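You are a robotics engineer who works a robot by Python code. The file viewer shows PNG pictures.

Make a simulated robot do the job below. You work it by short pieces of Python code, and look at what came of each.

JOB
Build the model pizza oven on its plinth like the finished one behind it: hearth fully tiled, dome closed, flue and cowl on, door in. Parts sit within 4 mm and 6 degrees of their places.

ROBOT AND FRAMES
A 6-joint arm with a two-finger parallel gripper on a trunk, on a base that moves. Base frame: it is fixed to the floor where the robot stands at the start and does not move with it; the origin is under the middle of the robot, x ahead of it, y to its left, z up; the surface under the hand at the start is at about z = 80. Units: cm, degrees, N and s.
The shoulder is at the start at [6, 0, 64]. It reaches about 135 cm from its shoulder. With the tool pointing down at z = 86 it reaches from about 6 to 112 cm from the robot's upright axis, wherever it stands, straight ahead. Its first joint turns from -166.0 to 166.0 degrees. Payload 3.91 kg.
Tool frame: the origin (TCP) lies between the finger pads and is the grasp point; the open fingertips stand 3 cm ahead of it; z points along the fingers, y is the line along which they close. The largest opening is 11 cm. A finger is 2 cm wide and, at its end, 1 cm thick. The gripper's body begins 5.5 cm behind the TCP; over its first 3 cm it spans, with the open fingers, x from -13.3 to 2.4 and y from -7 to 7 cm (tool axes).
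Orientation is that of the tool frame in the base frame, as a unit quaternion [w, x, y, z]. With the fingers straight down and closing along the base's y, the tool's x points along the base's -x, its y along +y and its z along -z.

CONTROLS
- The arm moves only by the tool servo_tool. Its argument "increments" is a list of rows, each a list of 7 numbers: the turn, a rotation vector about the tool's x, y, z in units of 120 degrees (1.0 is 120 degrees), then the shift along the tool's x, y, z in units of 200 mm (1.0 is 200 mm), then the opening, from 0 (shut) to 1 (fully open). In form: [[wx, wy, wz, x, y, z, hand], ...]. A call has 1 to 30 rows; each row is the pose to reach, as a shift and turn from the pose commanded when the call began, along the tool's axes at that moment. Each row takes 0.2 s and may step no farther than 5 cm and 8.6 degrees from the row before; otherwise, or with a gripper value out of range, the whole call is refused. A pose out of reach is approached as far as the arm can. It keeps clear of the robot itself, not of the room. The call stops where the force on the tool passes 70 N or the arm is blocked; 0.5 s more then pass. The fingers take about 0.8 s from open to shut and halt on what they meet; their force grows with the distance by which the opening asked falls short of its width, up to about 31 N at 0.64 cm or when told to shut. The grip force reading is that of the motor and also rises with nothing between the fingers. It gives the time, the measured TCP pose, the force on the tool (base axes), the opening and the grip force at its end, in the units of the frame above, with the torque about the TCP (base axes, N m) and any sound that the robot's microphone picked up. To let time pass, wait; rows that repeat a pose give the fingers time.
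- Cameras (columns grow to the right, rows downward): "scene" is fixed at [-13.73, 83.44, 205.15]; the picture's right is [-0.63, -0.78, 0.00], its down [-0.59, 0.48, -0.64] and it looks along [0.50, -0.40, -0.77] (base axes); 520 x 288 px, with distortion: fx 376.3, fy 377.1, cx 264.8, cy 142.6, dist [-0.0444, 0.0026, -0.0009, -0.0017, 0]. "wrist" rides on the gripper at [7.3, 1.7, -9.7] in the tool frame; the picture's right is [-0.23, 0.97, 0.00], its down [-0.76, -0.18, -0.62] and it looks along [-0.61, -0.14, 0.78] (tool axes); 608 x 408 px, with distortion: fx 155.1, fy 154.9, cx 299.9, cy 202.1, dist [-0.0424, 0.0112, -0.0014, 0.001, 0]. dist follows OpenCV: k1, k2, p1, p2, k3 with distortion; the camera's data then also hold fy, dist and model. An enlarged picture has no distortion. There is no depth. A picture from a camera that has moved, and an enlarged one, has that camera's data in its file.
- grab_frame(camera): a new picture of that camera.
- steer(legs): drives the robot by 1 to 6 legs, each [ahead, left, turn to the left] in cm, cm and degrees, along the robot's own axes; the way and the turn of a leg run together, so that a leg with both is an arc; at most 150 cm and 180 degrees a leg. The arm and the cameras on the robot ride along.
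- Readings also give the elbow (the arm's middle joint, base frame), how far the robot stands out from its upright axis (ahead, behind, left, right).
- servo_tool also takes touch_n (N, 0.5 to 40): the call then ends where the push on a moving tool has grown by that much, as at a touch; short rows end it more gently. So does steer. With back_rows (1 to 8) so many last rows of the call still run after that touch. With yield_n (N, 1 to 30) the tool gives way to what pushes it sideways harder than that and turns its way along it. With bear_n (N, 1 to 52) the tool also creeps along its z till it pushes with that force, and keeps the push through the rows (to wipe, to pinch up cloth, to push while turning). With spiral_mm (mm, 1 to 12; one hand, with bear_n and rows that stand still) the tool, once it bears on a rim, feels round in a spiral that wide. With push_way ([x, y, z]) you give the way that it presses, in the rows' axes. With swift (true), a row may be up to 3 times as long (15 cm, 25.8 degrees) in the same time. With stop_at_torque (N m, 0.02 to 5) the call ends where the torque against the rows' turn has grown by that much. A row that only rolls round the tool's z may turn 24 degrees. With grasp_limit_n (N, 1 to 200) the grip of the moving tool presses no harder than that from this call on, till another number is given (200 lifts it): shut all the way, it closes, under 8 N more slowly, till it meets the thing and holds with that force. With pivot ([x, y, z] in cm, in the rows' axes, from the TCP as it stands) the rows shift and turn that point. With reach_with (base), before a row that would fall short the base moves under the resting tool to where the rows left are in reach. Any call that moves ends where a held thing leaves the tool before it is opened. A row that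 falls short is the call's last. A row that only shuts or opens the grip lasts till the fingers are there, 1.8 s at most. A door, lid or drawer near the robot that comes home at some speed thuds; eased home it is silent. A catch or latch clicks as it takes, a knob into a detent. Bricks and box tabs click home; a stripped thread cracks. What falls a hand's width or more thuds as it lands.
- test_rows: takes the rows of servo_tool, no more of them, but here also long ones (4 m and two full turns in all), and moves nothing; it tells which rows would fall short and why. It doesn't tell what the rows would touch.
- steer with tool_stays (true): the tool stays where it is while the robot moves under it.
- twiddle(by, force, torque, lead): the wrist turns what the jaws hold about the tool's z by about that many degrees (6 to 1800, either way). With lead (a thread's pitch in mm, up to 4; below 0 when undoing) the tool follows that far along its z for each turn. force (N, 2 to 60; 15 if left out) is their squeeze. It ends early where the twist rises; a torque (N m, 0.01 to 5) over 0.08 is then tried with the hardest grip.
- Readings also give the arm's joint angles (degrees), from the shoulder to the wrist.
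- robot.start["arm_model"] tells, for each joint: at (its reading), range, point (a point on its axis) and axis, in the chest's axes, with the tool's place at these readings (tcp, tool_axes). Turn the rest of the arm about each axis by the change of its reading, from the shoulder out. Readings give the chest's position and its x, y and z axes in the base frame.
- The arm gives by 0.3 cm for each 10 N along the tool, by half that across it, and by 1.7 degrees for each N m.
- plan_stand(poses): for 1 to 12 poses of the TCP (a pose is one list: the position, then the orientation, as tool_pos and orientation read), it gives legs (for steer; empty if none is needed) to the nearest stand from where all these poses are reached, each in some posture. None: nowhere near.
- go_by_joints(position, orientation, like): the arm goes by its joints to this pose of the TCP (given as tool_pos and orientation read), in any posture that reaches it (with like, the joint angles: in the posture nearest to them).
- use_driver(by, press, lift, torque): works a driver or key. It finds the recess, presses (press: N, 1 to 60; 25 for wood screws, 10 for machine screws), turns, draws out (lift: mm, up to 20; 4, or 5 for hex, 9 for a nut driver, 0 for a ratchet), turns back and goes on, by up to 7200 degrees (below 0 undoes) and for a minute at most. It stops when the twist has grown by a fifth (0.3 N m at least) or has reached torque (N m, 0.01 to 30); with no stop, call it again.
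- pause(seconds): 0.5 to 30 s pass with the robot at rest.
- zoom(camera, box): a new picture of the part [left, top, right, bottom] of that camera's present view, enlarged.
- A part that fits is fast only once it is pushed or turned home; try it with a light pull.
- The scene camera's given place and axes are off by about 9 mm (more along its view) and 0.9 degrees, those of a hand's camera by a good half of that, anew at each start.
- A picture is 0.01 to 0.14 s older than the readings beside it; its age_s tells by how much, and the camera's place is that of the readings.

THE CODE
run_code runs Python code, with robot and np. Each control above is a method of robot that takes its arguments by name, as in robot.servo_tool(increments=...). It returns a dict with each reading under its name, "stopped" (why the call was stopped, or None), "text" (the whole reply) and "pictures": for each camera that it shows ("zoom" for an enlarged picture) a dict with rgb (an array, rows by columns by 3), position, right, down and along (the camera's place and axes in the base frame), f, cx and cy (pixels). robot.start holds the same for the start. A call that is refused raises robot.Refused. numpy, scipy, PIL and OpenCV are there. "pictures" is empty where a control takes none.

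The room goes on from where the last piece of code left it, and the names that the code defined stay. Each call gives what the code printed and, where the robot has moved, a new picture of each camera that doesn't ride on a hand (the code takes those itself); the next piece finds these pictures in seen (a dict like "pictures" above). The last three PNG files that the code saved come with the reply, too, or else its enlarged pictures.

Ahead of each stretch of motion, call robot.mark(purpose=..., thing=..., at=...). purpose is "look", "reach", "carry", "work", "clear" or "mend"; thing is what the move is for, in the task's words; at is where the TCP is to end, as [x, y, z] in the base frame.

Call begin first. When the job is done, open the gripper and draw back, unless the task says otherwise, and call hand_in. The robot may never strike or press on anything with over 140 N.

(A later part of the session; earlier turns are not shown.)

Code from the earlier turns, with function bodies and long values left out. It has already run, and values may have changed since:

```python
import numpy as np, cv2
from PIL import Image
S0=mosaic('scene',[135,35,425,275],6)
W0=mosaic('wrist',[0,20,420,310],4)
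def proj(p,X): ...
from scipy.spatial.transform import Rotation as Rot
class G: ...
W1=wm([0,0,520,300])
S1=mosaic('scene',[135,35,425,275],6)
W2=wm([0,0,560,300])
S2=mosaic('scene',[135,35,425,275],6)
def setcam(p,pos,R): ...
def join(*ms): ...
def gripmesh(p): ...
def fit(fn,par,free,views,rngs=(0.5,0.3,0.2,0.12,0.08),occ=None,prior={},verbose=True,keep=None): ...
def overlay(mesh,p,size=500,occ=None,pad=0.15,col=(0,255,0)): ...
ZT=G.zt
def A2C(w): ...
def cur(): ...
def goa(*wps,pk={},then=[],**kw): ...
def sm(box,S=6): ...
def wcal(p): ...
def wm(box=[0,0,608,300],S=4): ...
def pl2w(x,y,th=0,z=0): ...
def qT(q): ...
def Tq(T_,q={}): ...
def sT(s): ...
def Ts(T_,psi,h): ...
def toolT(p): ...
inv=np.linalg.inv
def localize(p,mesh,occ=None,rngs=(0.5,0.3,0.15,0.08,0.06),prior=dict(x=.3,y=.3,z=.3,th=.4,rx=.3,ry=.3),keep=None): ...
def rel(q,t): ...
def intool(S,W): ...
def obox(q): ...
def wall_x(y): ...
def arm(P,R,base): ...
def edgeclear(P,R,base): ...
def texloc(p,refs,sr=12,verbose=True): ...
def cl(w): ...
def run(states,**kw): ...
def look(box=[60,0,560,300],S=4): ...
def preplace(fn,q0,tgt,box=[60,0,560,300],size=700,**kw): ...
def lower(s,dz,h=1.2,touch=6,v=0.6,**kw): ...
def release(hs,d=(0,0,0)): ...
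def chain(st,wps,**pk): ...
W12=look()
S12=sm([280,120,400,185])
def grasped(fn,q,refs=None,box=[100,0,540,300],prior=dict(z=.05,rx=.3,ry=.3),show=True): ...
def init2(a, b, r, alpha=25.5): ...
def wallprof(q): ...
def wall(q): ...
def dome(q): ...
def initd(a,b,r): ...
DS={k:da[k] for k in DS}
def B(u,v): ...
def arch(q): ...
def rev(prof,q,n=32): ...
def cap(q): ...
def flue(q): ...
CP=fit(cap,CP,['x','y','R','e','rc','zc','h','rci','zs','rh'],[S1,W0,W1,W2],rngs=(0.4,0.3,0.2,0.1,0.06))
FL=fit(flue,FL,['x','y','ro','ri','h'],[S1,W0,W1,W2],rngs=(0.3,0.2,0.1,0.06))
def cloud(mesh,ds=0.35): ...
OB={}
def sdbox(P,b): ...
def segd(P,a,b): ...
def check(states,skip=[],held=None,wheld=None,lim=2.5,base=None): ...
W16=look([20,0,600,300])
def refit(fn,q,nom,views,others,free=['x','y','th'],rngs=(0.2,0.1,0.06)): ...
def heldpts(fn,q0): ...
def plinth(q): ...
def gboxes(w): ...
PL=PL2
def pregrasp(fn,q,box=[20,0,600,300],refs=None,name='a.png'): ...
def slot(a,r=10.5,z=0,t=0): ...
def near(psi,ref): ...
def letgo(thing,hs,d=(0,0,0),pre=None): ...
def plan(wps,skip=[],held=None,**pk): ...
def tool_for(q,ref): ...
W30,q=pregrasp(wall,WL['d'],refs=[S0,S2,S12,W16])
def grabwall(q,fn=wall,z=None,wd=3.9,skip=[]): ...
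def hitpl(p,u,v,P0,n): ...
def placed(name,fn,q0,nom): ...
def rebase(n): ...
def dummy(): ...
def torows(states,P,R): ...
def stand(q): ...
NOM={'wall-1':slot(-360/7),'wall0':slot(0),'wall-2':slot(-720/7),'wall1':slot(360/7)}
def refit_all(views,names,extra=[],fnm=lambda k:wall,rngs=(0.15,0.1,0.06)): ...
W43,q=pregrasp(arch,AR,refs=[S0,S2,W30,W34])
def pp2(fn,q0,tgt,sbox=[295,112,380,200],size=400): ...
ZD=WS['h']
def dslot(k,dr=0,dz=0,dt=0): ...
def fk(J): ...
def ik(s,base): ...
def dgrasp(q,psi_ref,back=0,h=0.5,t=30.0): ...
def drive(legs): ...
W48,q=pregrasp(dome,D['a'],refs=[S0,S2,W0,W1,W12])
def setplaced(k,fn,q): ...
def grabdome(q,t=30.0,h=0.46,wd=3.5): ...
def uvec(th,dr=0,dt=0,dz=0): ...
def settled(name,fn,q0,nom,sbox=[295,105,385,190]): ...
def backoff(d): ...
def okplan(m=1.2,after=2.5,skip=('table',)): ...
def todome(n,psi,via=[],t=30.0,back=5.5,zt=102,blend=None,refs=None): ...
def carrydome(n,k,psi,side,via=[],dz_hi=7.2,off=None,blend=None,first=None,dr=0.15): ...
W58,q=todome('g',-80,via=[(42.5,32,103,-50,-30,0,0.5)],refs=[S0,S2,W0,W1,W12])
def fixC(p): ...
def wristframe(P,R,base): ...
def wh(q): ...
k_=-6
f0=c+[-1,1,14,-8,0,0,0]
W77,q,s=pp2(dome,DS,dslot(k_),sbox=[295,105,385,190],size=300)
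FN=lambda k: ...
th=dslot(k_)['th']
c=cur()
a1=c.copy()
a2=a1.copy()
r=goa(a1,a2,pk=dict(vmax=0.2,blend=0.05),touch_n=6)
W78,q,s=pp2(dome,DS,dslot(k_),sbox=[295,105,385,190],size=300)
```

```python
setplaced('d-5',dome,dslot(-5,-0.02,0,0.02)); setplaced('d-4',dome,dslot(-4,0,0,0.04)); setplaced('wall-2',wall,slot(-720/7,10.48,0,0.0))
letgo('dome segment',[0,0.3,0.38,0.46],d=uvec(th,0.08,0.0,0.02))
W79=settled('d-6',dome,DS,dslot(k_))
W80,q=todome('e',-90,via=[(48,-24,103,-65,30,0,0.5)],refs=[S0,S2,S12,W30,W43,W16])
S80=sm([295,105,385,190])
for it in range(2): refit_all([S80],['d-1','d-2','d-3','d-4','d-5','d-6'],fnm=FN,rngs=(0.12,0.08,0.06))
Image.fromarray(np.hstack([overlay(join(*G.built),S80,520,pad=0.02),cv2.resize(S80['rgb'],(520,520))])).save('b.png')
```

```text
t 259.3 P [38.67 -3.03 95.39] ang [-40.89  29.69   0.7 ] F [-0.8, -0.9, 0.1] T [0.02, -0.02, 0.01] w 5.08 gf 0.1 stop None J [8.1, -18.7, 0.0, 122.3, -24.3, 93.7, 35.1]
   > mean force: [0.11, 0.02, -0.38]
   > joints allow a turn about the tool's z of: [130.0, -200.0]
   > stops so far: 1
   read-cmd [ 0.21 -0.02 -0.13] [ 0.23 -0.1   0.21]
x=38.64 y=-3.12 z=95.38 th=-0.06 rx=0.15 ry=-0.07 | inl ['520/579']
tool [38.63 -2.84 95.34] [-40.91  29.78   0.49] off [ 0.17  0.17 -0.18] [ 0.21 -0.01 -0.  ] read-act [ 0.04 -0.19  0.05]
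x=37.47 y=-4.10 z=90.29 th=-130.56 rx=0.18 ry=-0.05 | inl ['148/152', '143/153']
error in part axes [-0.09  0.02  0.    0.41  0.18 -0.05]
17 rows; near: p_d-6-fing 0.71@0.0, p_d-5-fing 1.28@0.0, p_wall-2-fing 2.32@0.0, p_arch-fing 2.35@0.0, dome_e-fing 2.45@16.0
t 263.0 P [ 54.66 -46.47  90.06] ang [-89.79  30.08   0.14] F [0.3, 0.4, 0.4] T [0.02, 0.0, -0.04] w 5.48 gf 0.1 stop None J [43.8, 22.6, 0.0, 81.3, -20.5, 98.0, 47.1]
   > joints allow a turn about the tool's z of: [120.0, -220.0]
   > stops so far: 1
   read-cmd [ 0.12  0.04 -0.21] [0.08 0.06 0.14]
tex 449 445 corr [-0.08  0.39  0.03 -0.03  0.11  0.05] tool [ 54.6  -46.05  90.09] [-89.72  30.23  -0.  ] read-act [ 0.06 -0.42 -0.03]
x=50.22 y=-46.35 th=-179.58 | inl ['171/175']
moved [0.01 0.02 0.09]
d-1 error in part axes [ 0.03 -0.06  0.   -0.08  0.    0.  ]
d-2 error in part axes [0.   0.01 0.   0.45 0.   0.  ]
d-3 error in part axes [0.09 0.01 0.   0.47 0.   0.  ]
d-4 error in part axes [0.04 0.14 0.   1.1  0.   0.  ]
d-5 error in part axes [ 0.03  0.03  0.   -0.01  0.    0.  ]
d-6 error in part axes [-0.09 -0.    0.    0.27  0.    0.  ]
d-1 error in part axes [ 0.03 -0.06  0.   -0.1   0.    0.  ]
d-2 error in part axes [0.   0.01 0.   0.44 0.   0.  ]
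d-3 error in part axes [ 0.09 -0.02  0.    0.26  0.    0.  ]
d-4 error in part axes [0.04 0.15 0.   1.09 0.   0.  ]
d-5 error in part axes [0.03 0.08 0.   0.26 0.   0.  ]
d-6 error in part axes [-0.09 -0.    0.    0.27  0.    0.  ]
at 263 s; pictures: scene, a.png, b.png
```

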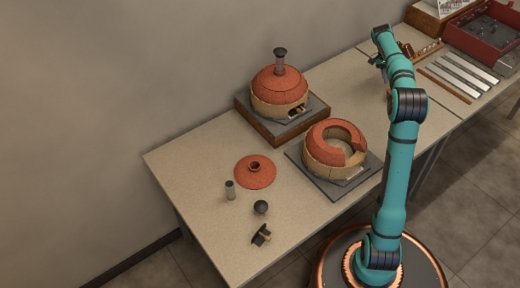

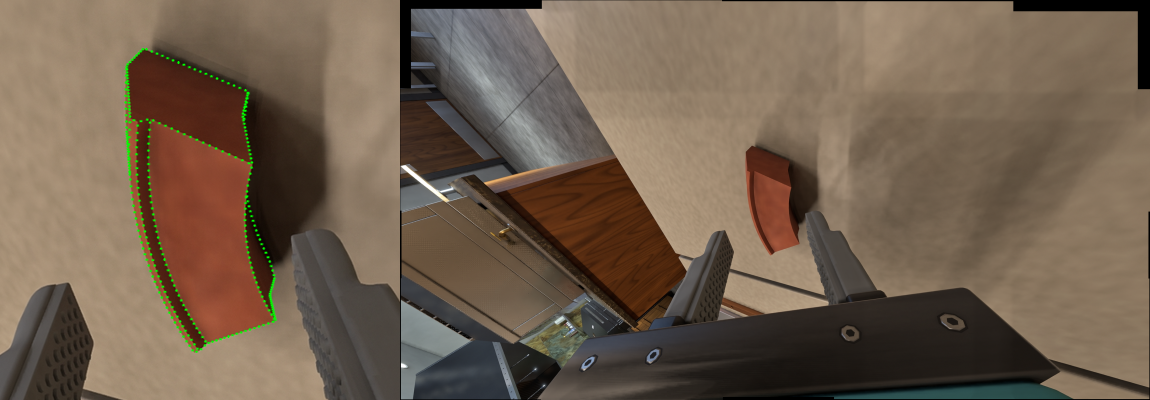

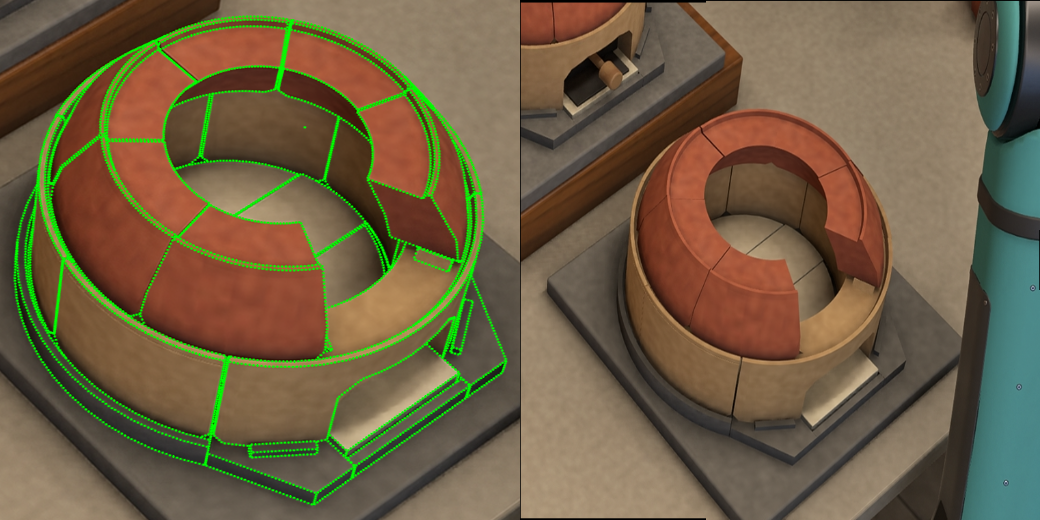

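```python
W81,q=grabdome(q,wd=3.6); del OB['dome_e']
assert abs(G.w-3.65)<0.2
k_=0; G.off=np.array([0.14,0.2,-0.17]); G.aoff*=0; c=cur()
tgt=dslot(0,-0.03,0,-0.04); s=tool_for(tgt,-92)
robot.mark(purpose='carry',thing='dome segment',at=[float(v) for v in s[:3]])
f0=c+[-1,1,14,0,0,0,0]; f0[6]=0
st=plan([f0,tool_for(dslot(0,2.6,7.5,0),-92),tool_for(dslot(0,2.4,3.2,0),-92),tool_for(dslot(0,1.4,1.4,0),-92)],held=heldpts(dome,DS),blend=[5,2,1])
bad=[(k,v) for k,v in G.b.items() if k[0]!='table' and v[0]<(0.9 if v[1]<len(st)-2.5 else 0.45)]; assert not bad,bad
r=run(st)
W82,q,s=preplace(dome,DS,tgt,rngs=(0.7,0.5,0.3,0.15,0.08,0.06),size=500)
```

```text
6 rows; near: dome_e-fing 0.74@5.0, table-hand 0.76@5.0
t 266.0 P [ 51.91 -46.88  85.41] ang [-89.82  30.     0.05] F [0.2, -0.3, -0.5] T [-0.01, -0.05, -0.03] w 3.61 gf 30.7 stop None J [45.4, 21.9, 0.0, 87.5, -20.9, 92.2, 47.5]
   > mean force: [0.42, -0.02, -0.12]
   > joints allow a turn about the tool's z of: [120.0, -220.0]
   > stops so far: 1
   read-cmd [ 0.01 -0.08 -0.09] [-0.09  0.22  0.04]
x=50.13 y=-46.22 z=80.13 th=-179.70 rx=0.05 ry=0.76 | inl ['134/135']
H [0.13 1.   5.41] [ 0.   -1.    0.   -0.86 -0.   -0.51  0.51  0.   -0.86]
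vs plan [ 0.1  -0.13 -0.02] [ 0.05  0.76 -0.12]
20 rows; near: p_d-6-held 0.66@19.0, p_d-1-held 0.76@19.0, p_arch-held 0.93@19.0, table-hand 1.13@0.0, p_d-6-fing 1.2@19.0, p_d-1-fing 1.55@19.0
t 270.8 P [34.75  2.68 96.82] ang [-91.91  30.75   0.4 ] F [0.4, -0.1, -3.0] T [-0.01, -0.03, -0.02] w 3.61 gf 30.4 stop None J [11.4, -18.7, 0.0, 120.8, -4.7, 108.1, 80.3]
   > joints allow a turn about the tool's z of: [70.0, -230.0]
   > stops so far: 1
   read-cmd [ 0.09  0.01 -0.2 ] [ 0.34 -0.01  0.34]
x=34.83 y=2.66 z=96.89 th=-0.04 rx=-0.04 ry=0.23 | inl ['474/550']
tool [34.72  2.88 96.84] [-91.99  30.5    0.33] off [ 0.06  0.21 -0.18] [ 0.25 -0.25  0.27] read-act [ 0.03 -0.2  -0.02]
x=32.84 y=3.11 z=91.68 th=177.65 rx=-0.24 ry=0.18 | inl ['124/125']
in-hand change [-0.   -0.01  0.01] [-0.   -0.07 -0.07]
error in part axes [ 1.49  0.01  1.39  0.05 -0.24  0.18]
target tool [ 36.22   2.85  95.44 -92.18  30.69   0.06   0.  ] now [ 34.72   2.88  96.84 -91.99  30.5    0.33   0.  ]
at 271 s; pictures: scene, g.png, a.png
```

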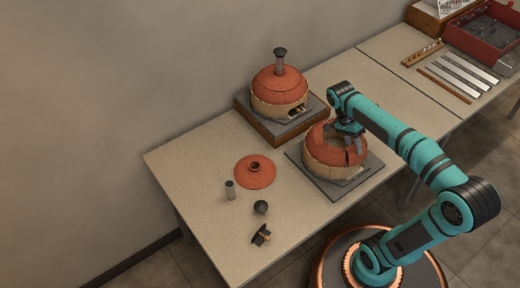

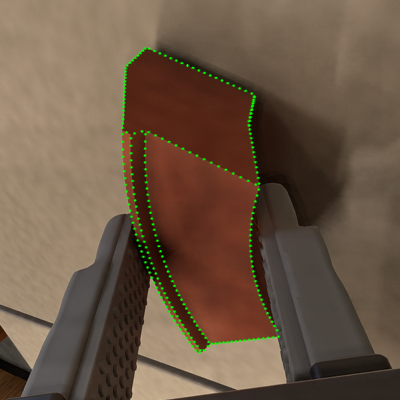

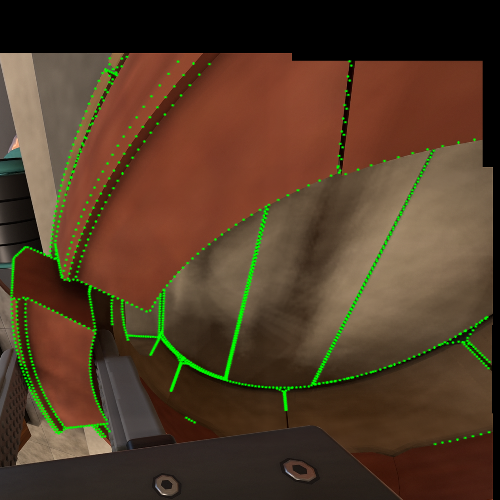

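```python
r=goa(tool_for(dslot(0,0.5,0.85,-0.04),-92),tool_for(dslot(0,0.05,0.68,-0.04),-92),pk=dict(vmax=0.4,blend=0.2),touch_n=5)
W83,q,s=pp2(dome,DS,tgt,sbox=[295,105,385,190],size=300)
if r['stopped']: fixC(W83)
```

```text
t 272.5 P [36.13  2.67 96.08] ang [-92.22  31.02  -0.11] F [0.2, -0.8, -1.5] T [-0.02, -0.01, -0.02] w 3.61 gf 30.4 stop None J [10.9, -17.1, 0.0, 120.5, -4.8, 107.2, 81.0]
   > joints allow a turn about the tool's z of: [70.0, -230.0]
   > stops so far: 1
   read-cmd [ 0.05  0.02 -0.22] [0.21 0.08 0.1 ]
x=36.15 y=2.69 z=96.17 th=-0.04 rx=0.04 ry=0.12 | inl ['458/565']
tool [36.15  2.82 96.12] [-92.2   30.91  -0.18] off [ 0.07  0.17 -0.19] [ 0.23 -0.03  0.03] read-act [-0.02 -0.15 -0.04]
x=34.24 y=3.01 z=90.97 th=177.65 rx=0.18 ry=-0.22 | inl ['107/109', '99/108']
error in part axes [ 0.09  0.05  0.68  0.04  0.18 -0.22]
in-hand change [-0. -0.  0.] [-0.02  0.01 -0.05]
target tool [ 36.22   2.85  95.44 -92.13  30.69   0.04   0.  ] now [ 36.15   2.82  96.12 -92.2   30.91  -0.18   0.  ]
at 272 s; pictures: scene, a.png
```

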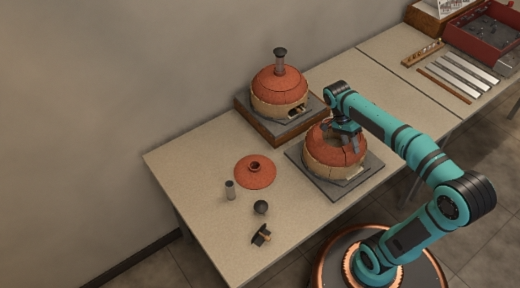

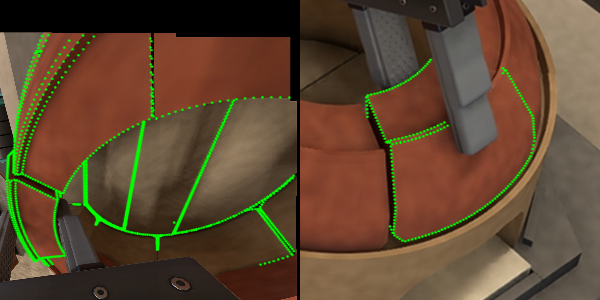

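```python
c=cur(); a1=c.copy(); a1[:3]+=uvec(dslot(0)['th'],-0.12,-0.03,-0.05); a2=a1.copy(); a2[2]=s[2]-0.05
r=goa(a1,a2,pk=dict(vmax=0.2,blend=0.05),touch_n=6)
W84,q,s=pp2(dome,DS,dslot(0),sbox=[295,105,385,190],size=300)
if r['stopped']: fixC(W84)
```

```text
t 274.1 P [36.23  2.62 95.43] ang [-92.31  31.    -0.14] F [0.0, 1.3, -2.0] T [-0.02, 0.01, 0.0] w 3.61 gf 30.6 stop None J [10.9, -16.9, 0.0, 121.1, -4.7, 106.4, 81.1]
   > joints allow a turn about the tool's z of: [70.0, -230.0]
   > stops so far: 1
   read-cmd [ 0.03 -0.05 -0.15] [0.12 0.06 0.08]
x=36.25 y=2.53 z=95.37 th=0.02 rx=0.07 ry=0.10 | inl ['434/527']
tool [36.23  2.85 95.43] [-92.17  30.87  -0.06] off [ 0.03  0.18 -0.15] [ 0.26 -0.07  0.15] read-act [ 0.   -0.23 -0.  ]
x=34.33 y=3.07 z=90.29 th=177.70 rx=-0.03 ry=-0.20 | inl ['90/92', '97/98']
error in part axes [-0.03 -0.04  0.    0.09 -0.03 -0.2 ]
in-hand change [-0.   -0.01  0.  ] [-0.11 -0.02  0.08]
target tool [ 36.18   2.8   95.44 -92.28  30.67  -0.1    0.  ] now [ 36.23   2.85  95.43 -92.17  30.87  -0.06   0.  ]
at 274 s; pictures: scene, a.png
```

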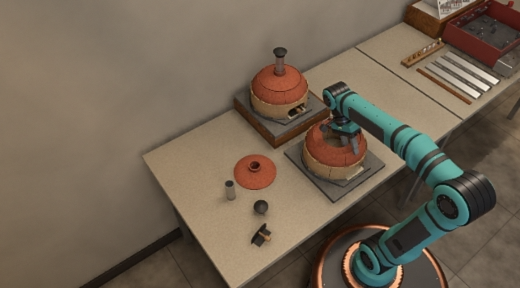

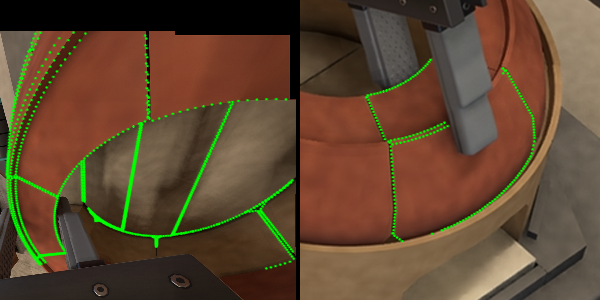

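```python
letgo('dome segment',[0.3,0.38,0.46])
W85=settled('d0',dome,DS,dslot(0))
ZC=ZT+5.95
robot.mark(purpose='reach',thing='dome cap',at=[float(CP['x']),float(CP['y']),float(ZC)])
b0=backoff(7.5); b0[6]=0.48
st=plan([b0,(52,22,102.5,-92,8,0,0.62),(CP['x'],CP['y'],96,-92,0,0,0.66),(CP['x'],CP['y'],91,-92,0,0,0.66)],blend=[3,6,2]); okplan()
r=run(st)
def pregrasp2(fn,q,free=['x','y'],box=[20,0,600,300],refs=None):
    p=look(box); texloc(p,refs or [S0,S2,S12,W0,W1])
    q2=fit(fn,q,free,[p],rngs=(0.4,0.2,0.1,0.06)); print('moved',np.array([q2[k]-q[k] for k in free]))
    h=350; a=cv2.resize(p['rgb'],(int(p['rgb'].shape[1]*h/p['rgb'].shape[0]),h),interpolation=cv2.INTER_AREA)
    Image.fromarray(np.hstack([overlay(fn(q2),p,h),a])).save('a.png'); return p,q2
W86,q=pregrasp2(cap,CP)
CP=fit(cap,q,['x','y','R','e','rc','zc','h','rci','zs','rh'],[S1,W0,W1,W2,W86,W48],rngs=(0.15,0.1,0.06))
```

```text
t 275.2 P [36.33  2.57 95.49] ang [-92.19  31.1   -0.02] F [0.4, 0.1, 0.9] T [-0.02, -0.02, 0.01] w 5.07 gf 0.0 stop None J [10.9, -16.8, 0.0, 121.1, -4.7, 106.4, 81.0]
   > mean force: [-0.04, -0.11, -0.21]
   > joints allow a turn about the tool's z of: [70.0, -230.0]
   > stops so far: 1
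   read-cmd [ 0.13 -0.1  -0.09] [0.23 0.16 0.19]
x=36.32 y=2.42 z=95.52 th=-0.08 rx=0.03 ry=0.02 | inl ['424/510']
tool [36.3   2.8  95.38] [-92.13  31.05  -0.09] off [ 0.09  0.13 -0.2 ] [0.29 0.11 0.13] read-act [ 0.03 -0.23  0.11]
x=34.35 y=3.02 z=90.28 th=177.62 rx=0.10 ry=0.01 | inl ['113/116', '95/99']
error in part axes [-0.05 -0.   -0.    0.02  0.1   0.01]
14 rows; near: p_d0-fing 0.61@0.0, p_d-6-fing 1.28@0.0, p_d-1-fing 1.63@0.0, p_arch-fing 2.42@0.0
t 278.7 P [58.66 31.08 90.99] ang [-92.43   0.24  -0.09] F [-0.1, -0.6, -0.2] T [-0.01, 0.02, -0.02] w 7.27 gf 0.0 stop None J [-21.8, -1.9, 0.0, 109.0, 0.0, 72.9, 114.1]
   > joints allow a turn about the tool's z of: [50.0, -280.0]
   > stops so far: 1
   read-cmd [ 0.08 -0.09 -0.21] [-0.14  0.35  0.04]
tex 365 364 corr [-0.06 -0.06 -0.02  0.05  0.05  0.01] tool [58.56 31.1  91.01] [-92.46   0.21  -0.03] read-act [ 0.1  -0.02 -0.02]
x=58.68 y=31.30 | inl ['258/282']
moved [0. 0.]
x=58.67 y=31.30 R=8.68 e=0.48 rc=2.50 zc=2.79 h=4.57 rci=2.03 zs=2.67 rh=1.58 | inl ['347/358', '337/344', '327/345', '252/271', '249/282', '103/105']
at 279 s; pictures: scene, a.png
```

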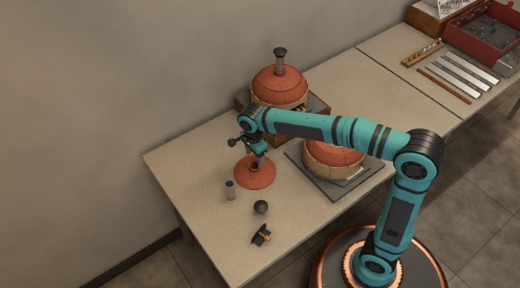

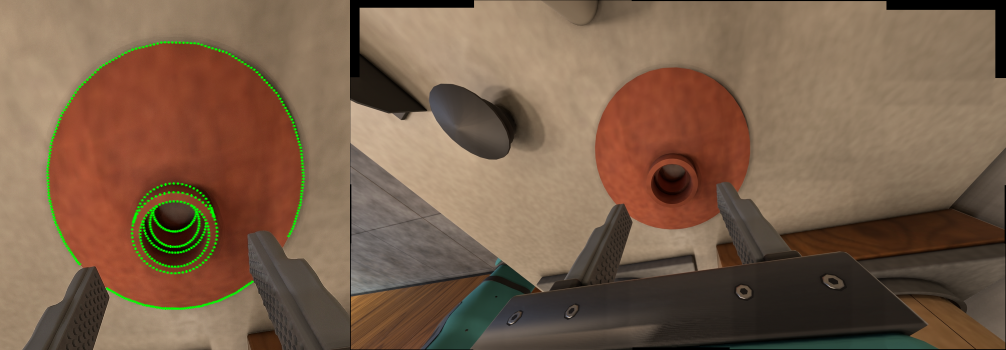

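```python
q=dict(CP)
st=plan([(q['x'],q['y'],ZC+2.5,-92.4,0,0,0.62),(q['x'],q['y'],ZC,-92.4,0,0,0.6)],vmax=2.2,blend=1); assert min(v[0] for v in G.b.values())>0.15
st=np.vstack([st]+[np.r_[st[-1][:6],x] for x in cl(5.0)]); r=run(st)
W87,q=grasped(cap,q,show=False); del OB['cap']
assert abs(G.w-5.0)<0.2 and abs(G.H[0,3])<0.5
ZL=ZD+DS['h']
tgt=dict(pl2w(0.04,0.03,0,ZL),th=q['th']); s=tool_for(tgt,-92)
robot.mark(purpose='carry',thing='dome cap',at=[float(v) for v in s[:3]])
G.aoff*=0; G.off=np.array([0.05,0.12,-0.18]); c=cur()
st=plan([(c[0]-1,c[1]+0.5,s[2]+4,c[3],0,0,0),s+[0,0,4.5,0,0,0,0],s+[0,0,1.4,0,0,0,0]],held=heldpts(cap,CP),blend=[4,2])
bad=[(k,v) for k,v in G.b.items() if k[0]!='table' and v[0]<(1.2 if v[1]<len(st)-2.5 else 0.6)]; assert not bad,bad
r=run(st)
W88,q,s=pp2(cap,CP,tgt,sbox=[295,100,385,185],size=450)
```

```text
5 rows; near: cap-fing 0.43@4.0
t 280.8 P [58.84 31.36 85.97] ang [-92.51  -0.16   0.  ] F [-0.4, 0.4, -0.6] T [-0.07, -0.33, -0.12] w 5.0 gf 30.9 stop None J [-22.1, -0.5, 0.0, 112.8, -0.2, 67.3, 114.4]
   > mean force: [-0.57, 0.09, 0.17]
   > joints allow a turn about the tool's z of: [50.0, -280.0]
   > stops so far: 1
   read-cmd [ 0.15 -0.01 -0.32] [-0.28  0.16  0.1 ]
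x=58.67 y=31.21 z=80.16 th=0.68 rx=0.06 ry=0.17 | inl ['239/265']
H [-0.09  0.    5.94] [ 0.05  1.   -0.    1.   -0.05  0.    0.   -0.   -1.  ]
16 rows; near: p_d-2-held 1.05@15.0, p_d-4-held 1.05@15.0, p_d-5-held 1.05@15.0, p_d-6-held 1.05@15.0, p_d-3-held 1.06@15.0, p_d0-held 1.06@15.0, p_d-1-held 1.07@15.0
t 284.7 P [ 43.21   2.65 102.3 ] ang [-92.51  -0.24   0.09] F [0.2, 0.1, -8.5] T [-0.01, 0.0, 0.0] w 5.0 gf 30.5 stop None J [11.3, -21.2, 0.0, 114.1, 0.0, 86.8, 81.0]
   > joints allow a turn about the tool's z of: [90.0, -250.0]
   > stops so far: 1
   read-cmd [-0.06 -0.    0.02] [-0.11 -0.07  0.14]
x=43.11 y=2.46 z=102.53 th=-0.08 rx=0.09 ry=0.14 | inl ['534/604']
tool [ 43.24   2.86 102.08] [-92.39  -0.35  -0.21] off [-0.03  0.2  -0.19] [ 0.01 -0.17 -0.16] read-act [-0.03 -0.21  0.22]
x=43.28 y=2.74 z=96.17 th=0.67 rx=0.03 ry=-0.08 | inl ['210/262', '266/288']
error in part axes [-0.05  0.07  1.41 -0.01  0.03 -0.08]
in-hand change [ 0.01 -0.    0.02] [ 0.2   0.08 -0.03]
target tool [ 43.3    2.8  100.68 -92.37  -0.27  -0.25   0.  ] now [ 43.24   2.86 102.08 -92.39  -0.35  -0.21   0.  ]
at 285 s; pictures: scene, a.png
```

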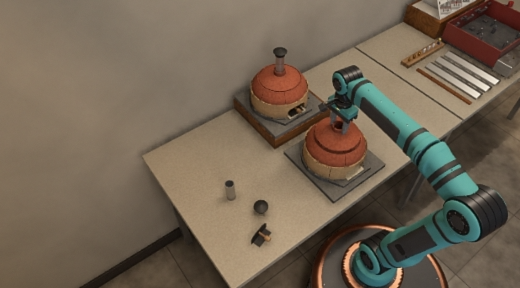

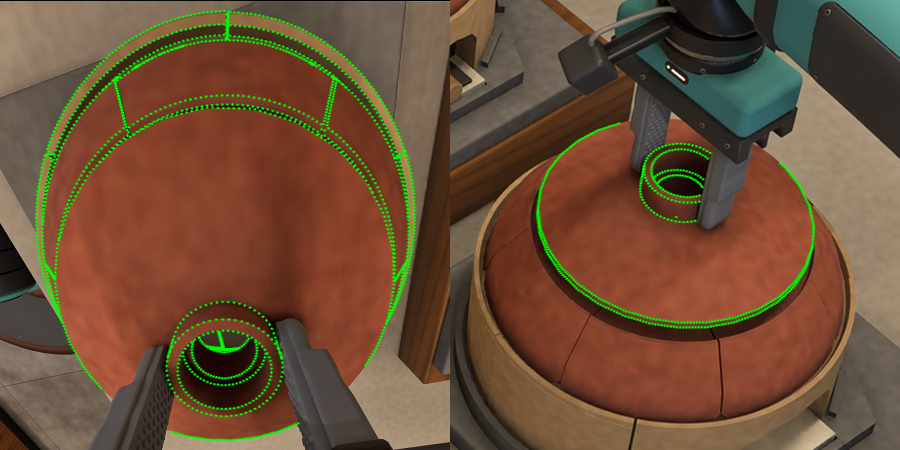

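```python
c=cur(); s2=c.copy(); s2[0]+=0.04; s2[1]-=0.05; s2[2]=s[2]
r=lower(s2,-0.06,h=0.9,touch=8,v=0.3)
W89,q,s=pp2(cap,CP,dict(tgt,x=PL['x'],y=PL['y']),sbox=[295,100,385,185],size=400)
if r['stopped']: fixC(W89)
```

```text
t 286.4 P [ 43.36   2.47 100.8 ] ang [-92.51  -0.24   0.09] F [-0.8, 1.7, -1.3] T [0.0, 0.6, -0.09] w 5.0 gf 30.6 stop None J [11.4, -21.1, 0.0, 115.5, 0.0, 85.3, 80.9]
   > joints allow a turn about the tool's z of: [90.0, -250.0]
   > stops so far: 1
   read-cmd [ 0.05 -0.13 -0.01] [-0.11 -0.07  0.14]
x=43.41 y=2.62 z=100.95 th=-0.15 rx=-1.42 ry=-0.11 | inl ['442/739']
tool [ 43.43   2.39 100.69] [-92.2   -0.02   1.31] off [ 0.13 -0.21 -0.12] [0.2  0.16 1.36] read-act [-0.07  0.08  0.11]
x=43.44 y=2.44 z=94.77 th=1.10 rx=1.28 ry=0.09 | inl ['237/264', '125/293']
error in part axes [ 0.15 -0.21  0.    0.41  1.28  0.09]
in-hand change [-0.01  0.   -0.01] [-0.29 -0.07  0.24]
target tool [ 43.27   2.74 100.69 -92.61  -0.19   0.03   0.  ] now [ 43.43   2.39 100.69 -92.2   -0.02   1.31   0.  ]
at 286 s; pictures: scene, a.png
```

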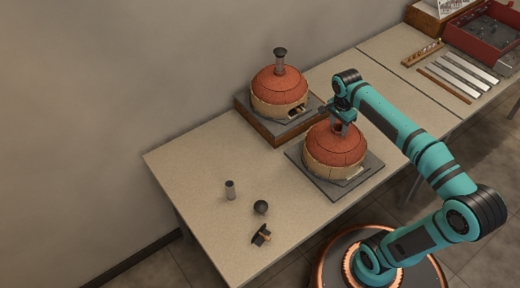

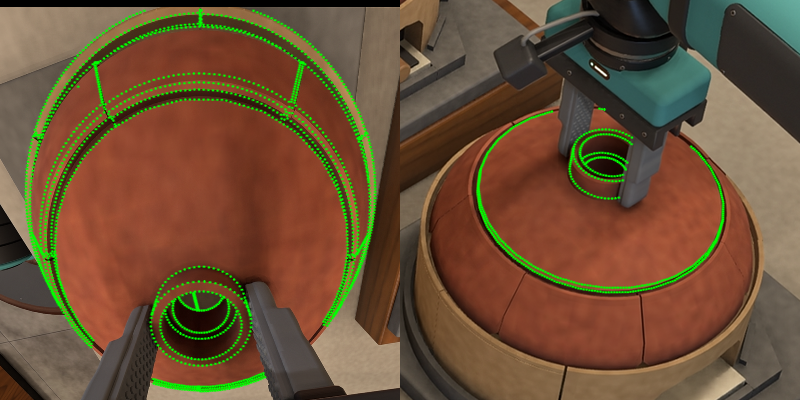

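```python
G.off=np.array([-0.03,0.2,-0.12]); G.aoff=np.array([0.0,-0.17,-0.16]); T_=sT(cur()); setcam(W89,T_[:3,3]+T_[:3,:3]@G.HEt,T_[:3,:3]@G.HER)
env=join(*G.built)
q=dict(CP,**tgt); q=fit(cap,q,['x','y','z','rx','ry'],[G.S],rngs=(0.15,0.1,0.06),occ=join(env,gripmesh(W89)),prior=dict(x=.2,y=.2,z=.2,rx=1,ry=1)); rel(q,dict(tgt,x=PL['x'],y=PL['y']))
localize(W89,env,occ=cap(q),rngs=(0.15,0.1,0.06),prior=dict(x=.1,y=.1,z=.1,th=.2,rx=.15,ry=.15))
q=fit(cap,q,['x','y','z','rx','ry'],[G.S,W89],rngs=(0.15,0.1,0.06),occ=join(env,gripmesh(W89)),prior=dict(x=.2,y=.2,z=.2,rx=1,ry=1)); rel(q,dict(tgt,x=PL['x'],y=PL['y']))
Image.fromarray(np.hstack([cv2.resize(G.S['rgb'][130:420,110:400],(560,560),interpolation=cv2.INTER_CUBIC),cv2.resize(W89['rgb'][130:1130,500:1700],(672,560),interpolation=cv2.INTER_AREA)])).save('a.png')
```

```text
x=43.43(±0.03) y=2.65(±0.05) z=94.77(±0.06) rx=-0.19 ry=-0.07 | inl ['253/288']
error in part axes [ 0.14  0.    0.    0.   -0.19 -0.07]
x=43.17 y=2.82 z=100.69 th=-0.12 rx=-0.02 ry=-0.09 | inl ['684/773']
tool [ 43.38   2.79 100.69] [-92.28  -0.26  -0.2 ] off [ 0.08  0.18 -0.12] [ 0.12 -0.08 -0.14] read-act [-0.02 -0.32  0.11]
x=43.41 y=2.67 z=94.78 rx=-0.22 ry=-0.05 | inl ['257/288', '241/264']
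error in part axes [ 0.12  0.02  0.01  0.   -0.22 -0.05]
at 286 s; pictures: a.png
```

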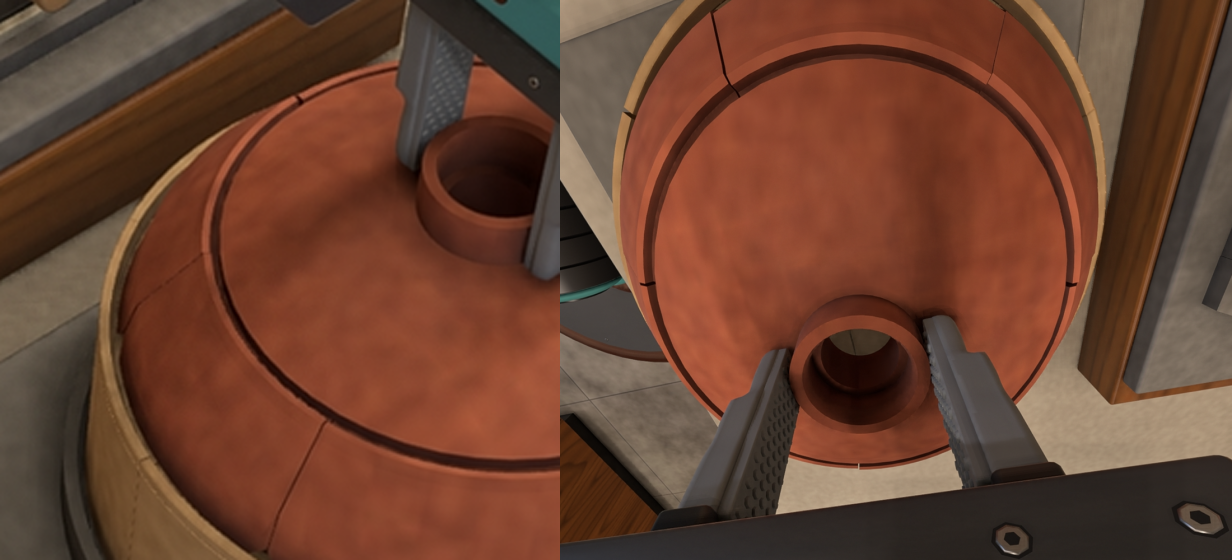

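```python
letgo('dome cap',[0,0.42,0.5,0.58],d=(-0.08,0,0.02))
S90=sm([295,100,385,185]); q=fit(cap,q,['x','y'],[S90],rngs=(0.15,0.1,0.06),occ=join(env,gripmesh(W89))); q.update(z=PL['z']+ZL,rx=0,ry=0)
placed('cap',cap,CP,q); NOM['cap']=dict(tgt,x=PL['x'],y=PL['y'])
ZF=ZT+8.75; q=dict(FL)
robot.mark(purpose='reach',thing='flue',at=[float(q['x']),float(q['y']),float(ZF)])
c=cur()
st=plan([(c[0],c[1],106,c[3],0,0,0.58),(53,37,103,-92,0,0,0.55),(q['x'],q['y'],99,-92,0,0,0.52),(q['x'],q['y'],94,-92,0,0,0.52)],blend=[2.5,6,2])
bad=[(k,v) for k,v in G.b.items() if v[0]<(1.2 if v[1]>2.5 else 0.2)]; assert not bad,bad
r=run(st)
W91,q=pregrasp2(flue,FL,refs=[S0,S2,W0,W1,W12,W58])
```

```text
t 287.9 P [ 43.33   2.61 100.7 ] ang [-92.43  -0.08   0.08] F [0.7, 0.6, -1.3] T [0.02, -0.01, 0.0] w 6.39 gf 0.0 stop None J [11.4, -21.1, 0.0, 115.6, 0.0, 85.3, 80.9]
   > mean force: [-0.11, 0.02, -0.75]
   > joints allow a turn about the tool's z of: [90.0, -250.0]
   > stops so far: 1
   read-cmd [ 0.1   0.01 -0.13] [-0.03  0.1   0.14]
x=43.36 y=2.62 | inl ['257/285']
16 rows; near: p_cap-fing 0.4@0.0, flue-fing 2.18@15.0
t 292.2 P [55.35 45.37 94.07] ang [-92.11   0.17   0.16] F [-0.1, 1.1, -0.3] T [0.01, 0.0, 0.0] w 5.74 gf 0.0 stop None J [-35.7, 1.4, 0.0, 102.3, 0.2, 76.1, 127.5]
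   > joints allow a turn about the tool's z of: [40.0, -300.0]
   > stops so far: 1
   read-cmd [ 0.19 -0.01 -0.05] [0.01 0.08 0.02]
tex 1142 1141 corr [-0.08 -0.02 -0.06  0.08  0.02  0.12] tool [55.27 45.46 93.94] [-91.98   0.18   0.21] read-act [ 0.08 -0.09  0.13]
x=55.24 y=45.56 | inl ['105/110']
moved [-0.  0.]
at 292 s; pictures: scene, a.png
```

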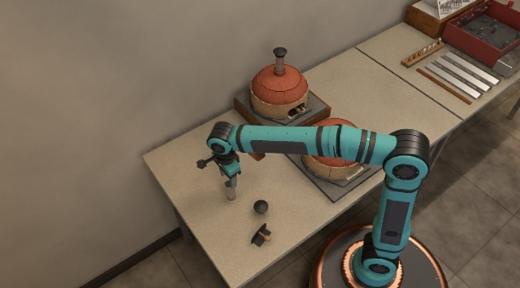

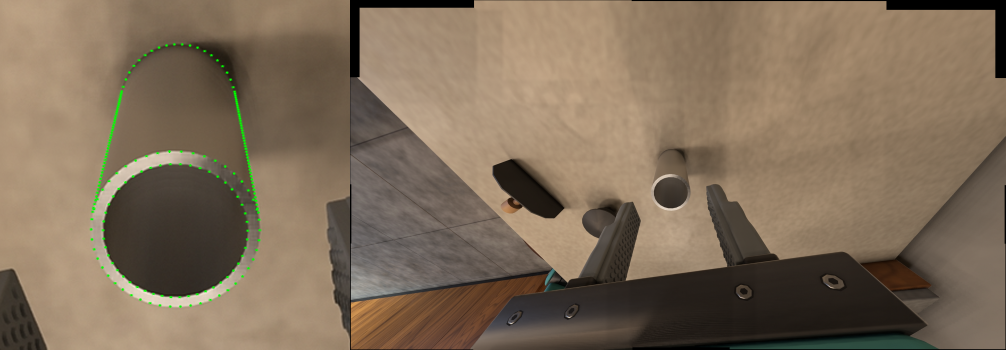

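```python
st=plan([(q['x'],q['y'],ZF+3.3,-92.0,0,0,0.5),(q['x'],q['y'],ZF,-92.0,0,0,0.46)],vmax=2.2,blend=1); assert min(v[0] for v in G.b.values())>0.4
st=np.vstack([st]+[np.r_[st[-1][:6],x] for x in [0.4,0.35]+cl(3.58)[1:]]); r=run(st)
W92,q=grasped(flue,q,show=False,box=[20,0,600,300]); del OB['flue']
assert abs(G.w-3.58)<0.2 and abs(G.H[0,3])<0.5
cp=G.placed['cap']; tgt=dict(x=cp['x'],y=cp['y'],z=cp['z']+CP['zs'],th=q['th'],rx=0,ry=0); s=tool_for(tgt,-92)
robot.mark(purpose='carry',thing='flue',at=[float(v) for v in s[:3]])
G.aoff*=0; G.off=np.array([0.05,0.18,-0.13]); c=cur()
st=plan([(c[0],c[1],s[2]-2,c[3],0,0,0),s+[0.5,2,6.5,0,0,0,0],s+[0,0,3.0,0,0,0,0]],held=heldpts(flue,FL),blend=[6,2])
bad=[(k,v) for k,v in G.b.items() if k[0]!='table' and v[0]<(1.2 if v[1]<len(st)-2.5 else 0.6)]; assert not bad,bad
r=run(st)
def pp3(fn,q0,tgt,sbox=[300,85,380,175],size=400,free=['x','y','z','rx','ry'],rngs=(0.3,0.15,0.08,0.06)):
    p=look(); env=join(*G.built); T_=sT(cur()); setcam(p,T_[:3,3]+T_[:3,:3]@G.HEt,T_[:3,:3]@G.HER)
    localize(p,env,occ=fn(Tq(toolT(p)@G.H,q0)),rngs=rngs,prior=dict(x=.2,y=.2,z=.2,th=.3,rx=.2,ry=.2))
    S=sm(sbox); q=Tq(toolT(p)@G.H,q0); occ=join(env,gripmesh(p))
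    q=fit(fn,q,free,[p,S],rngs=(0.2,0.1,0.06),occ=occ,prior=dict(x=.2,y=.2,z=.2,th=1,rx=1,ry=1)); rel(q,tgt)
    H=inv(toolT(p))@qT(q); D_=inv(G.H)@H; print('in-hand change',D_[:3,3],Rot.from_matrix(D_[:3,:3]).as_rotvec(degrees=True)); G.H=H
    Image.fromarray(np.hstack([overlay(join(env,fn(q)),p,size,pad=0.02),overlay(fn(q),S,size,pad=0.4,occ=occ)])).save('a.png')
    s=tool_for(tgt,G.C[3]); print('target tool',s,'now',cur()); G.S=S; return p,q,s
W93,q,s=pp3(flue,FL,tgt)
```

```text
5 rows; near: flue-fing 0.73@4.0
t 295.5 P [55.37 45.51 89.05] ang [-91.94   0.     0.  ] F [0.3, 0.8, 0.9] T [0.01, 0.01, 0.01] w 3.31 gf 30.9 stop None J [-35.8, 2.3, 0.0, 106.6, -0.2, 70.9, 127.8]
   > mean force: [-0.03, 0.11, 0.02]
   > joints allow a turn about the tool's z of: [40.0, -300.0]
   > stops so far: 1
   read-cmd [ 0.24  0.03 -0.02] [0.2  0.1  0.07]
x=55.28 y=45.70 z=80.13 th=8.62(±1.81) rx=0.27 ry=-0.21 | inl ['83/90']
H [0.14 0.04 8.77] [ 0.18  0.98 -0.01  0.98 -0.18 -0.   -0.   -0.   -1.  ]
Traceback (most recent call last):
  File "code116", line 5, in <module>
    assert abs(G.w-3.58)<0.2 and abs(G.H[0,3])<0.5
           ^^^^^^^^^^^^^^^^^^^^^^^^^^^^^^^^^^^^^^^
AssertionError
at 296 s; pictures: scene, 2038_zoom.png, 2039_zoom.png, 2040_zoom.png
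```

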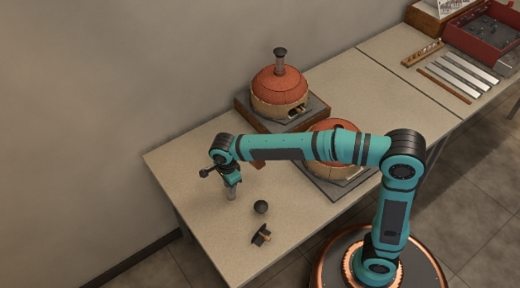

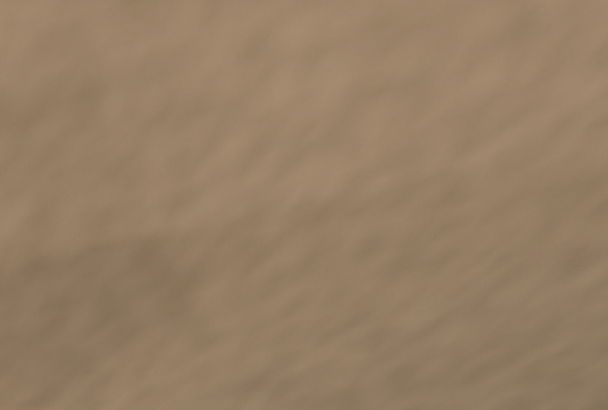

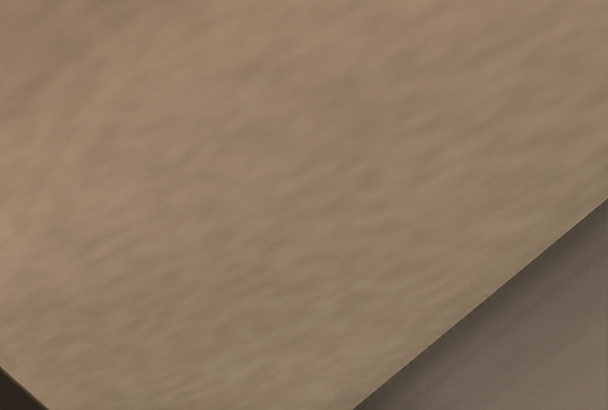

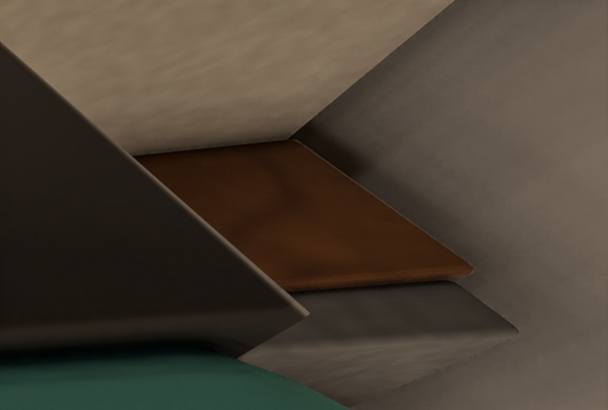

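```python
cp=G.placed['cap']; tgt=dict(x=cp['x'],y=cp['y'],z=cp['z']+CP['zs'],th=q['th'],rx=0,ry=0); s=tool_for(tgt,-92)
robot.mark(purpose='carry',thing='flue',at=[float(v) for v in s[:3]])
G.aoff*=0; G.off=np.array([0.05,0.18,-0.13]); c=cur()
st=plan([(c[0],c[1],s[2]-2,c[3],0,0,0),s+[0.5,2,6.5,0,0,0,0],s+[0,0,3.0,0,0,0,0]],held=heldpts(flue,FL),blend=[6,2])
bad=[(k,v) for k,v in G.b.items() if k[0]!='table' and v[0]<(1.2 if v[1]<len(st)-2.5 else 0.6)]; assert not bad,bad
r=run(st)
def pp3(fn,q0,tgt,sbox=[300,85,380,175],size=400,free=['x','y','z','rx','ry'],rngs=(0.3,0.15,0.08,0.06)):
    p=look(); env=join(*G.built); T_=sT(cur()); setcam(p,T_[:3,3]+T_[:3,:3]@G.HEt,T_[:3,:3]@G.HER)
    localize(p,env,occ=fn(Tq(toolT(p)@G.H,q0)),rngs=rngs,prior=dict(x=.2,y=.2,z=.2,th=.3,rx=.2,ry=.2))
    S=sm(sbox); q=Tq(toolT(p)@G.H,q0); occ=join(env,gripmesh(p))
    q=fit(fn,q,free,[p,S],rngs=(0.2,0.1,0.06),occ=occ,prior=dict(x=.2,y=.2,z=.2,th=1,rx=1,ry=1)); rel(q,tgt)
    H=inv(toolT(p))@qT(q); D_=inv(G.H)@H; print('in-hand change',D_[:3,3],Rot.from_matrix(D_[:3,:3]).as_rotvec(degrees=True)); G.H=H
    Image.fromarray(np.hstack([overlay(join(env,fn(q)),p,size,pad=0.02),overlay(fn(q),S,size,pad=0.4,occ=occ)])).save('a.png')
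    s=tool_for(tgt,G.C[3]); print('target tool',s,'now',cur()); G.S=S; return p,q,s
W93,q,s=pp3(flue,FL,tgt)
```

```text
18 rows; near: p_cap-held 1.12@17.0
t 300.1 P [ 43.32   2.22 109.19] ang [-91.94   0.24  -0.09] F [0.3, -0.6, -0.9] T [0.01, -0.01, -0.04] w 3.31 gf 31.2 stop None J [11.9, -20.3, 0.0, 106.2, -0.1, 94.2, 79.9]
   > joints allow a turn about the tool's z of: [90.0, -250.0]
   > stops so far: 1
   read-cmd [ 0.03 -0.13 -0.14] [0.06 0.08 0.21]
x=43.37 y=2.68 z=109.44 th=-0.22 rx=-0.13 ry=-0.12 | inl ['1072/1149']
tool [ 43.31   2.38 108.95] [-91.78   0.28  -0.17] off [ 0.02  0.03 -0.37] [0.22 0.12 0.13] read-act [ 0.01 -0.16  0.24]
x=43.31 y=2.49 z=100.18 rx=0.22 ry=0.04 | inl ['86/91', '76/78']
error in part axes [-0.07 -0.12  2.75  0.22  0.22  0.04]
in-hand change [-0.    0.   -0.01] [ 0.08 -0.06  0.  ]
target tool [ 43.35   2.54 106.21 -92.     0.2   -0.38   0.  ] now [ 43.31   2.38 108.95 -91.78   0.28  -0.17   0.  ]
at 300 s; pictures: scene, a.png
```

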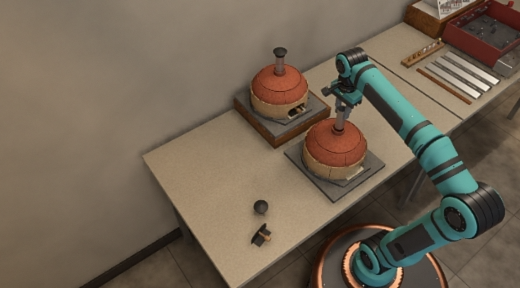

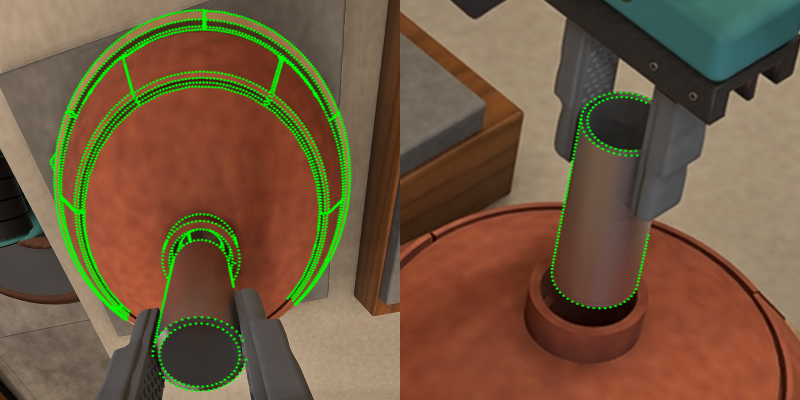

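```python
c=cur(); s2=c.copy(); s2[0]+=0.04; s2[1]+=0.09; s2[2]=s[2]
r=lower(s2,-0.08,h=2.4,touch=5,v=0.4)
W94,q,s=pp3(flue,FL,tgt)
if r['stopped']: fixC(W94)
```

```text
t 302.2 P [ 43.55   2.46 106.36] ang [-91.94   0.24  -0.09] F [1.1, 0.0, 2.3] T [-0.04, -0.03, 0.02] w 3.31 gf 31.1 stop None J [11.6, -20.6, 0.0, 109.2, -0.1, 91.4, 80.2]
   > joints allow a turn about the tool's z of: [90.0, -250.0]
   > stops so far: 1
   read-cmd [ 0.22  0.02 -0.14] [0.06 0.08 0.21]
x=43.30 y=2.33 z=105.91 th=-0.03 rx=0.03 ry=0.07 | inl ['999/1078']
tool [ 43.41   2.6  106.34] [-91.75   0.21  -0.2 ] off [ 0.07  0.17 -0.16] [0.25 0.05 0.1 ] read-act [ 0.14 -0.14  0.02]
x=43.41 y=2.71 z=97.57 rx=0.15 ry=-0.01 | inl ['79/82', '57/61']
error in part axes [ 0.07  0.08  0.14  0.25  0.15 -0.01]
in-hand change [-0. -0.  0.] [-0.04  0.02 -0.  ]
target tool [ 43.35   2.53 106.2  -92.     0.19  -0.34   0.  ] now [ 43.41   2.6  106.34 -91.75   0.21  -0.2    0.  ]
at 302 s; pictures: scene, a.png
```

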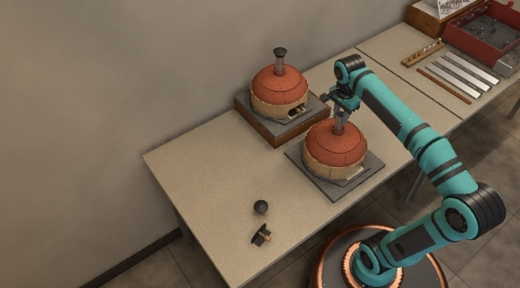

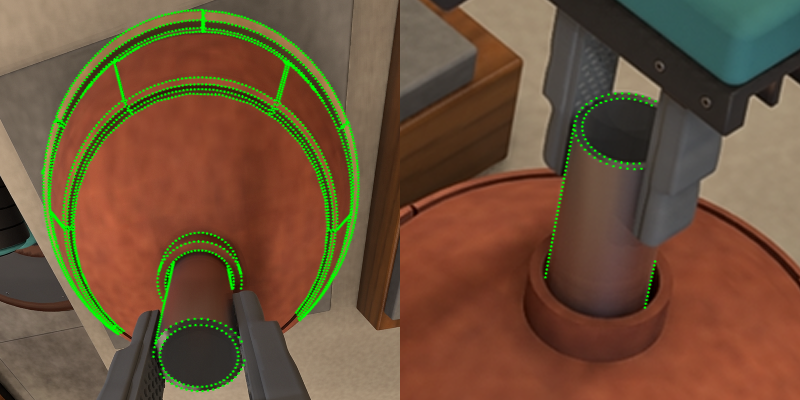

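```python
letgo('flue',[0,0.3,0.36,0.46],d=(-0.07,-0.04,0.07))
S95=sm([300,85,380,175]); q.update(x=43.34,y=2.67,rx=0,ry=0); q=fit(flue,q,['x','y'],[S95],rngs=(0.15,0.1,0.06),occ=join(*G.built,gripmesh(W94)))
placed('flue',flue,FL,q); NOM['flue']=dict(tgt,x=PL['x'],y=PL['y'])
def bright(a,g=0.5): return np.clip((a/255.)**g*300,0,255).astype(np.uint8)
def around(p,X,hw,size=400):
    uv=proj(p,X); sc=p['f']/((np.array(X)-p['position'])@p['along']); s_=size/(2*hw*sc)
    return cv2.warpAffine(p['rgb'],np.array([[s_,0,size/2-uv[0]*s_],[0,s_,size/2-uv[1]*s_]]),(size,size),flags=cv2.INTER_CUBIC)
X=np.array([43.06,40.61,82.2])
Image.fromarray(bright(np.hstack([around(W86,X,7),around(W2,X,9),around(W92,X,6),around(W48,X,5)]))).save('a.png')
```

```text
t 303.6 P [ 43.39   2.31 106.35] ang [-91.94   0.24  -0.09] F [-0.1, -0.1, -0.2] T [-0.04, 0.01, -0.02] w 5.01 gf 0.0 stop None J [11.7, -20.6, 0.0, 109.3, -0.1, 91.5, 80.1]
   > mean force: [0.17, -0.11, 0.65]
   > joints allow a turn about the tool's z of: [90.0, -250.0]
   > stops so far: 1
   read-cmd [ 0.13 -0.09 -0.22] [0.06 0.08 0.21]
x=43.41 y=2.72 | inl ['56/61']
at 304 s; pictures: scene, a.png
```

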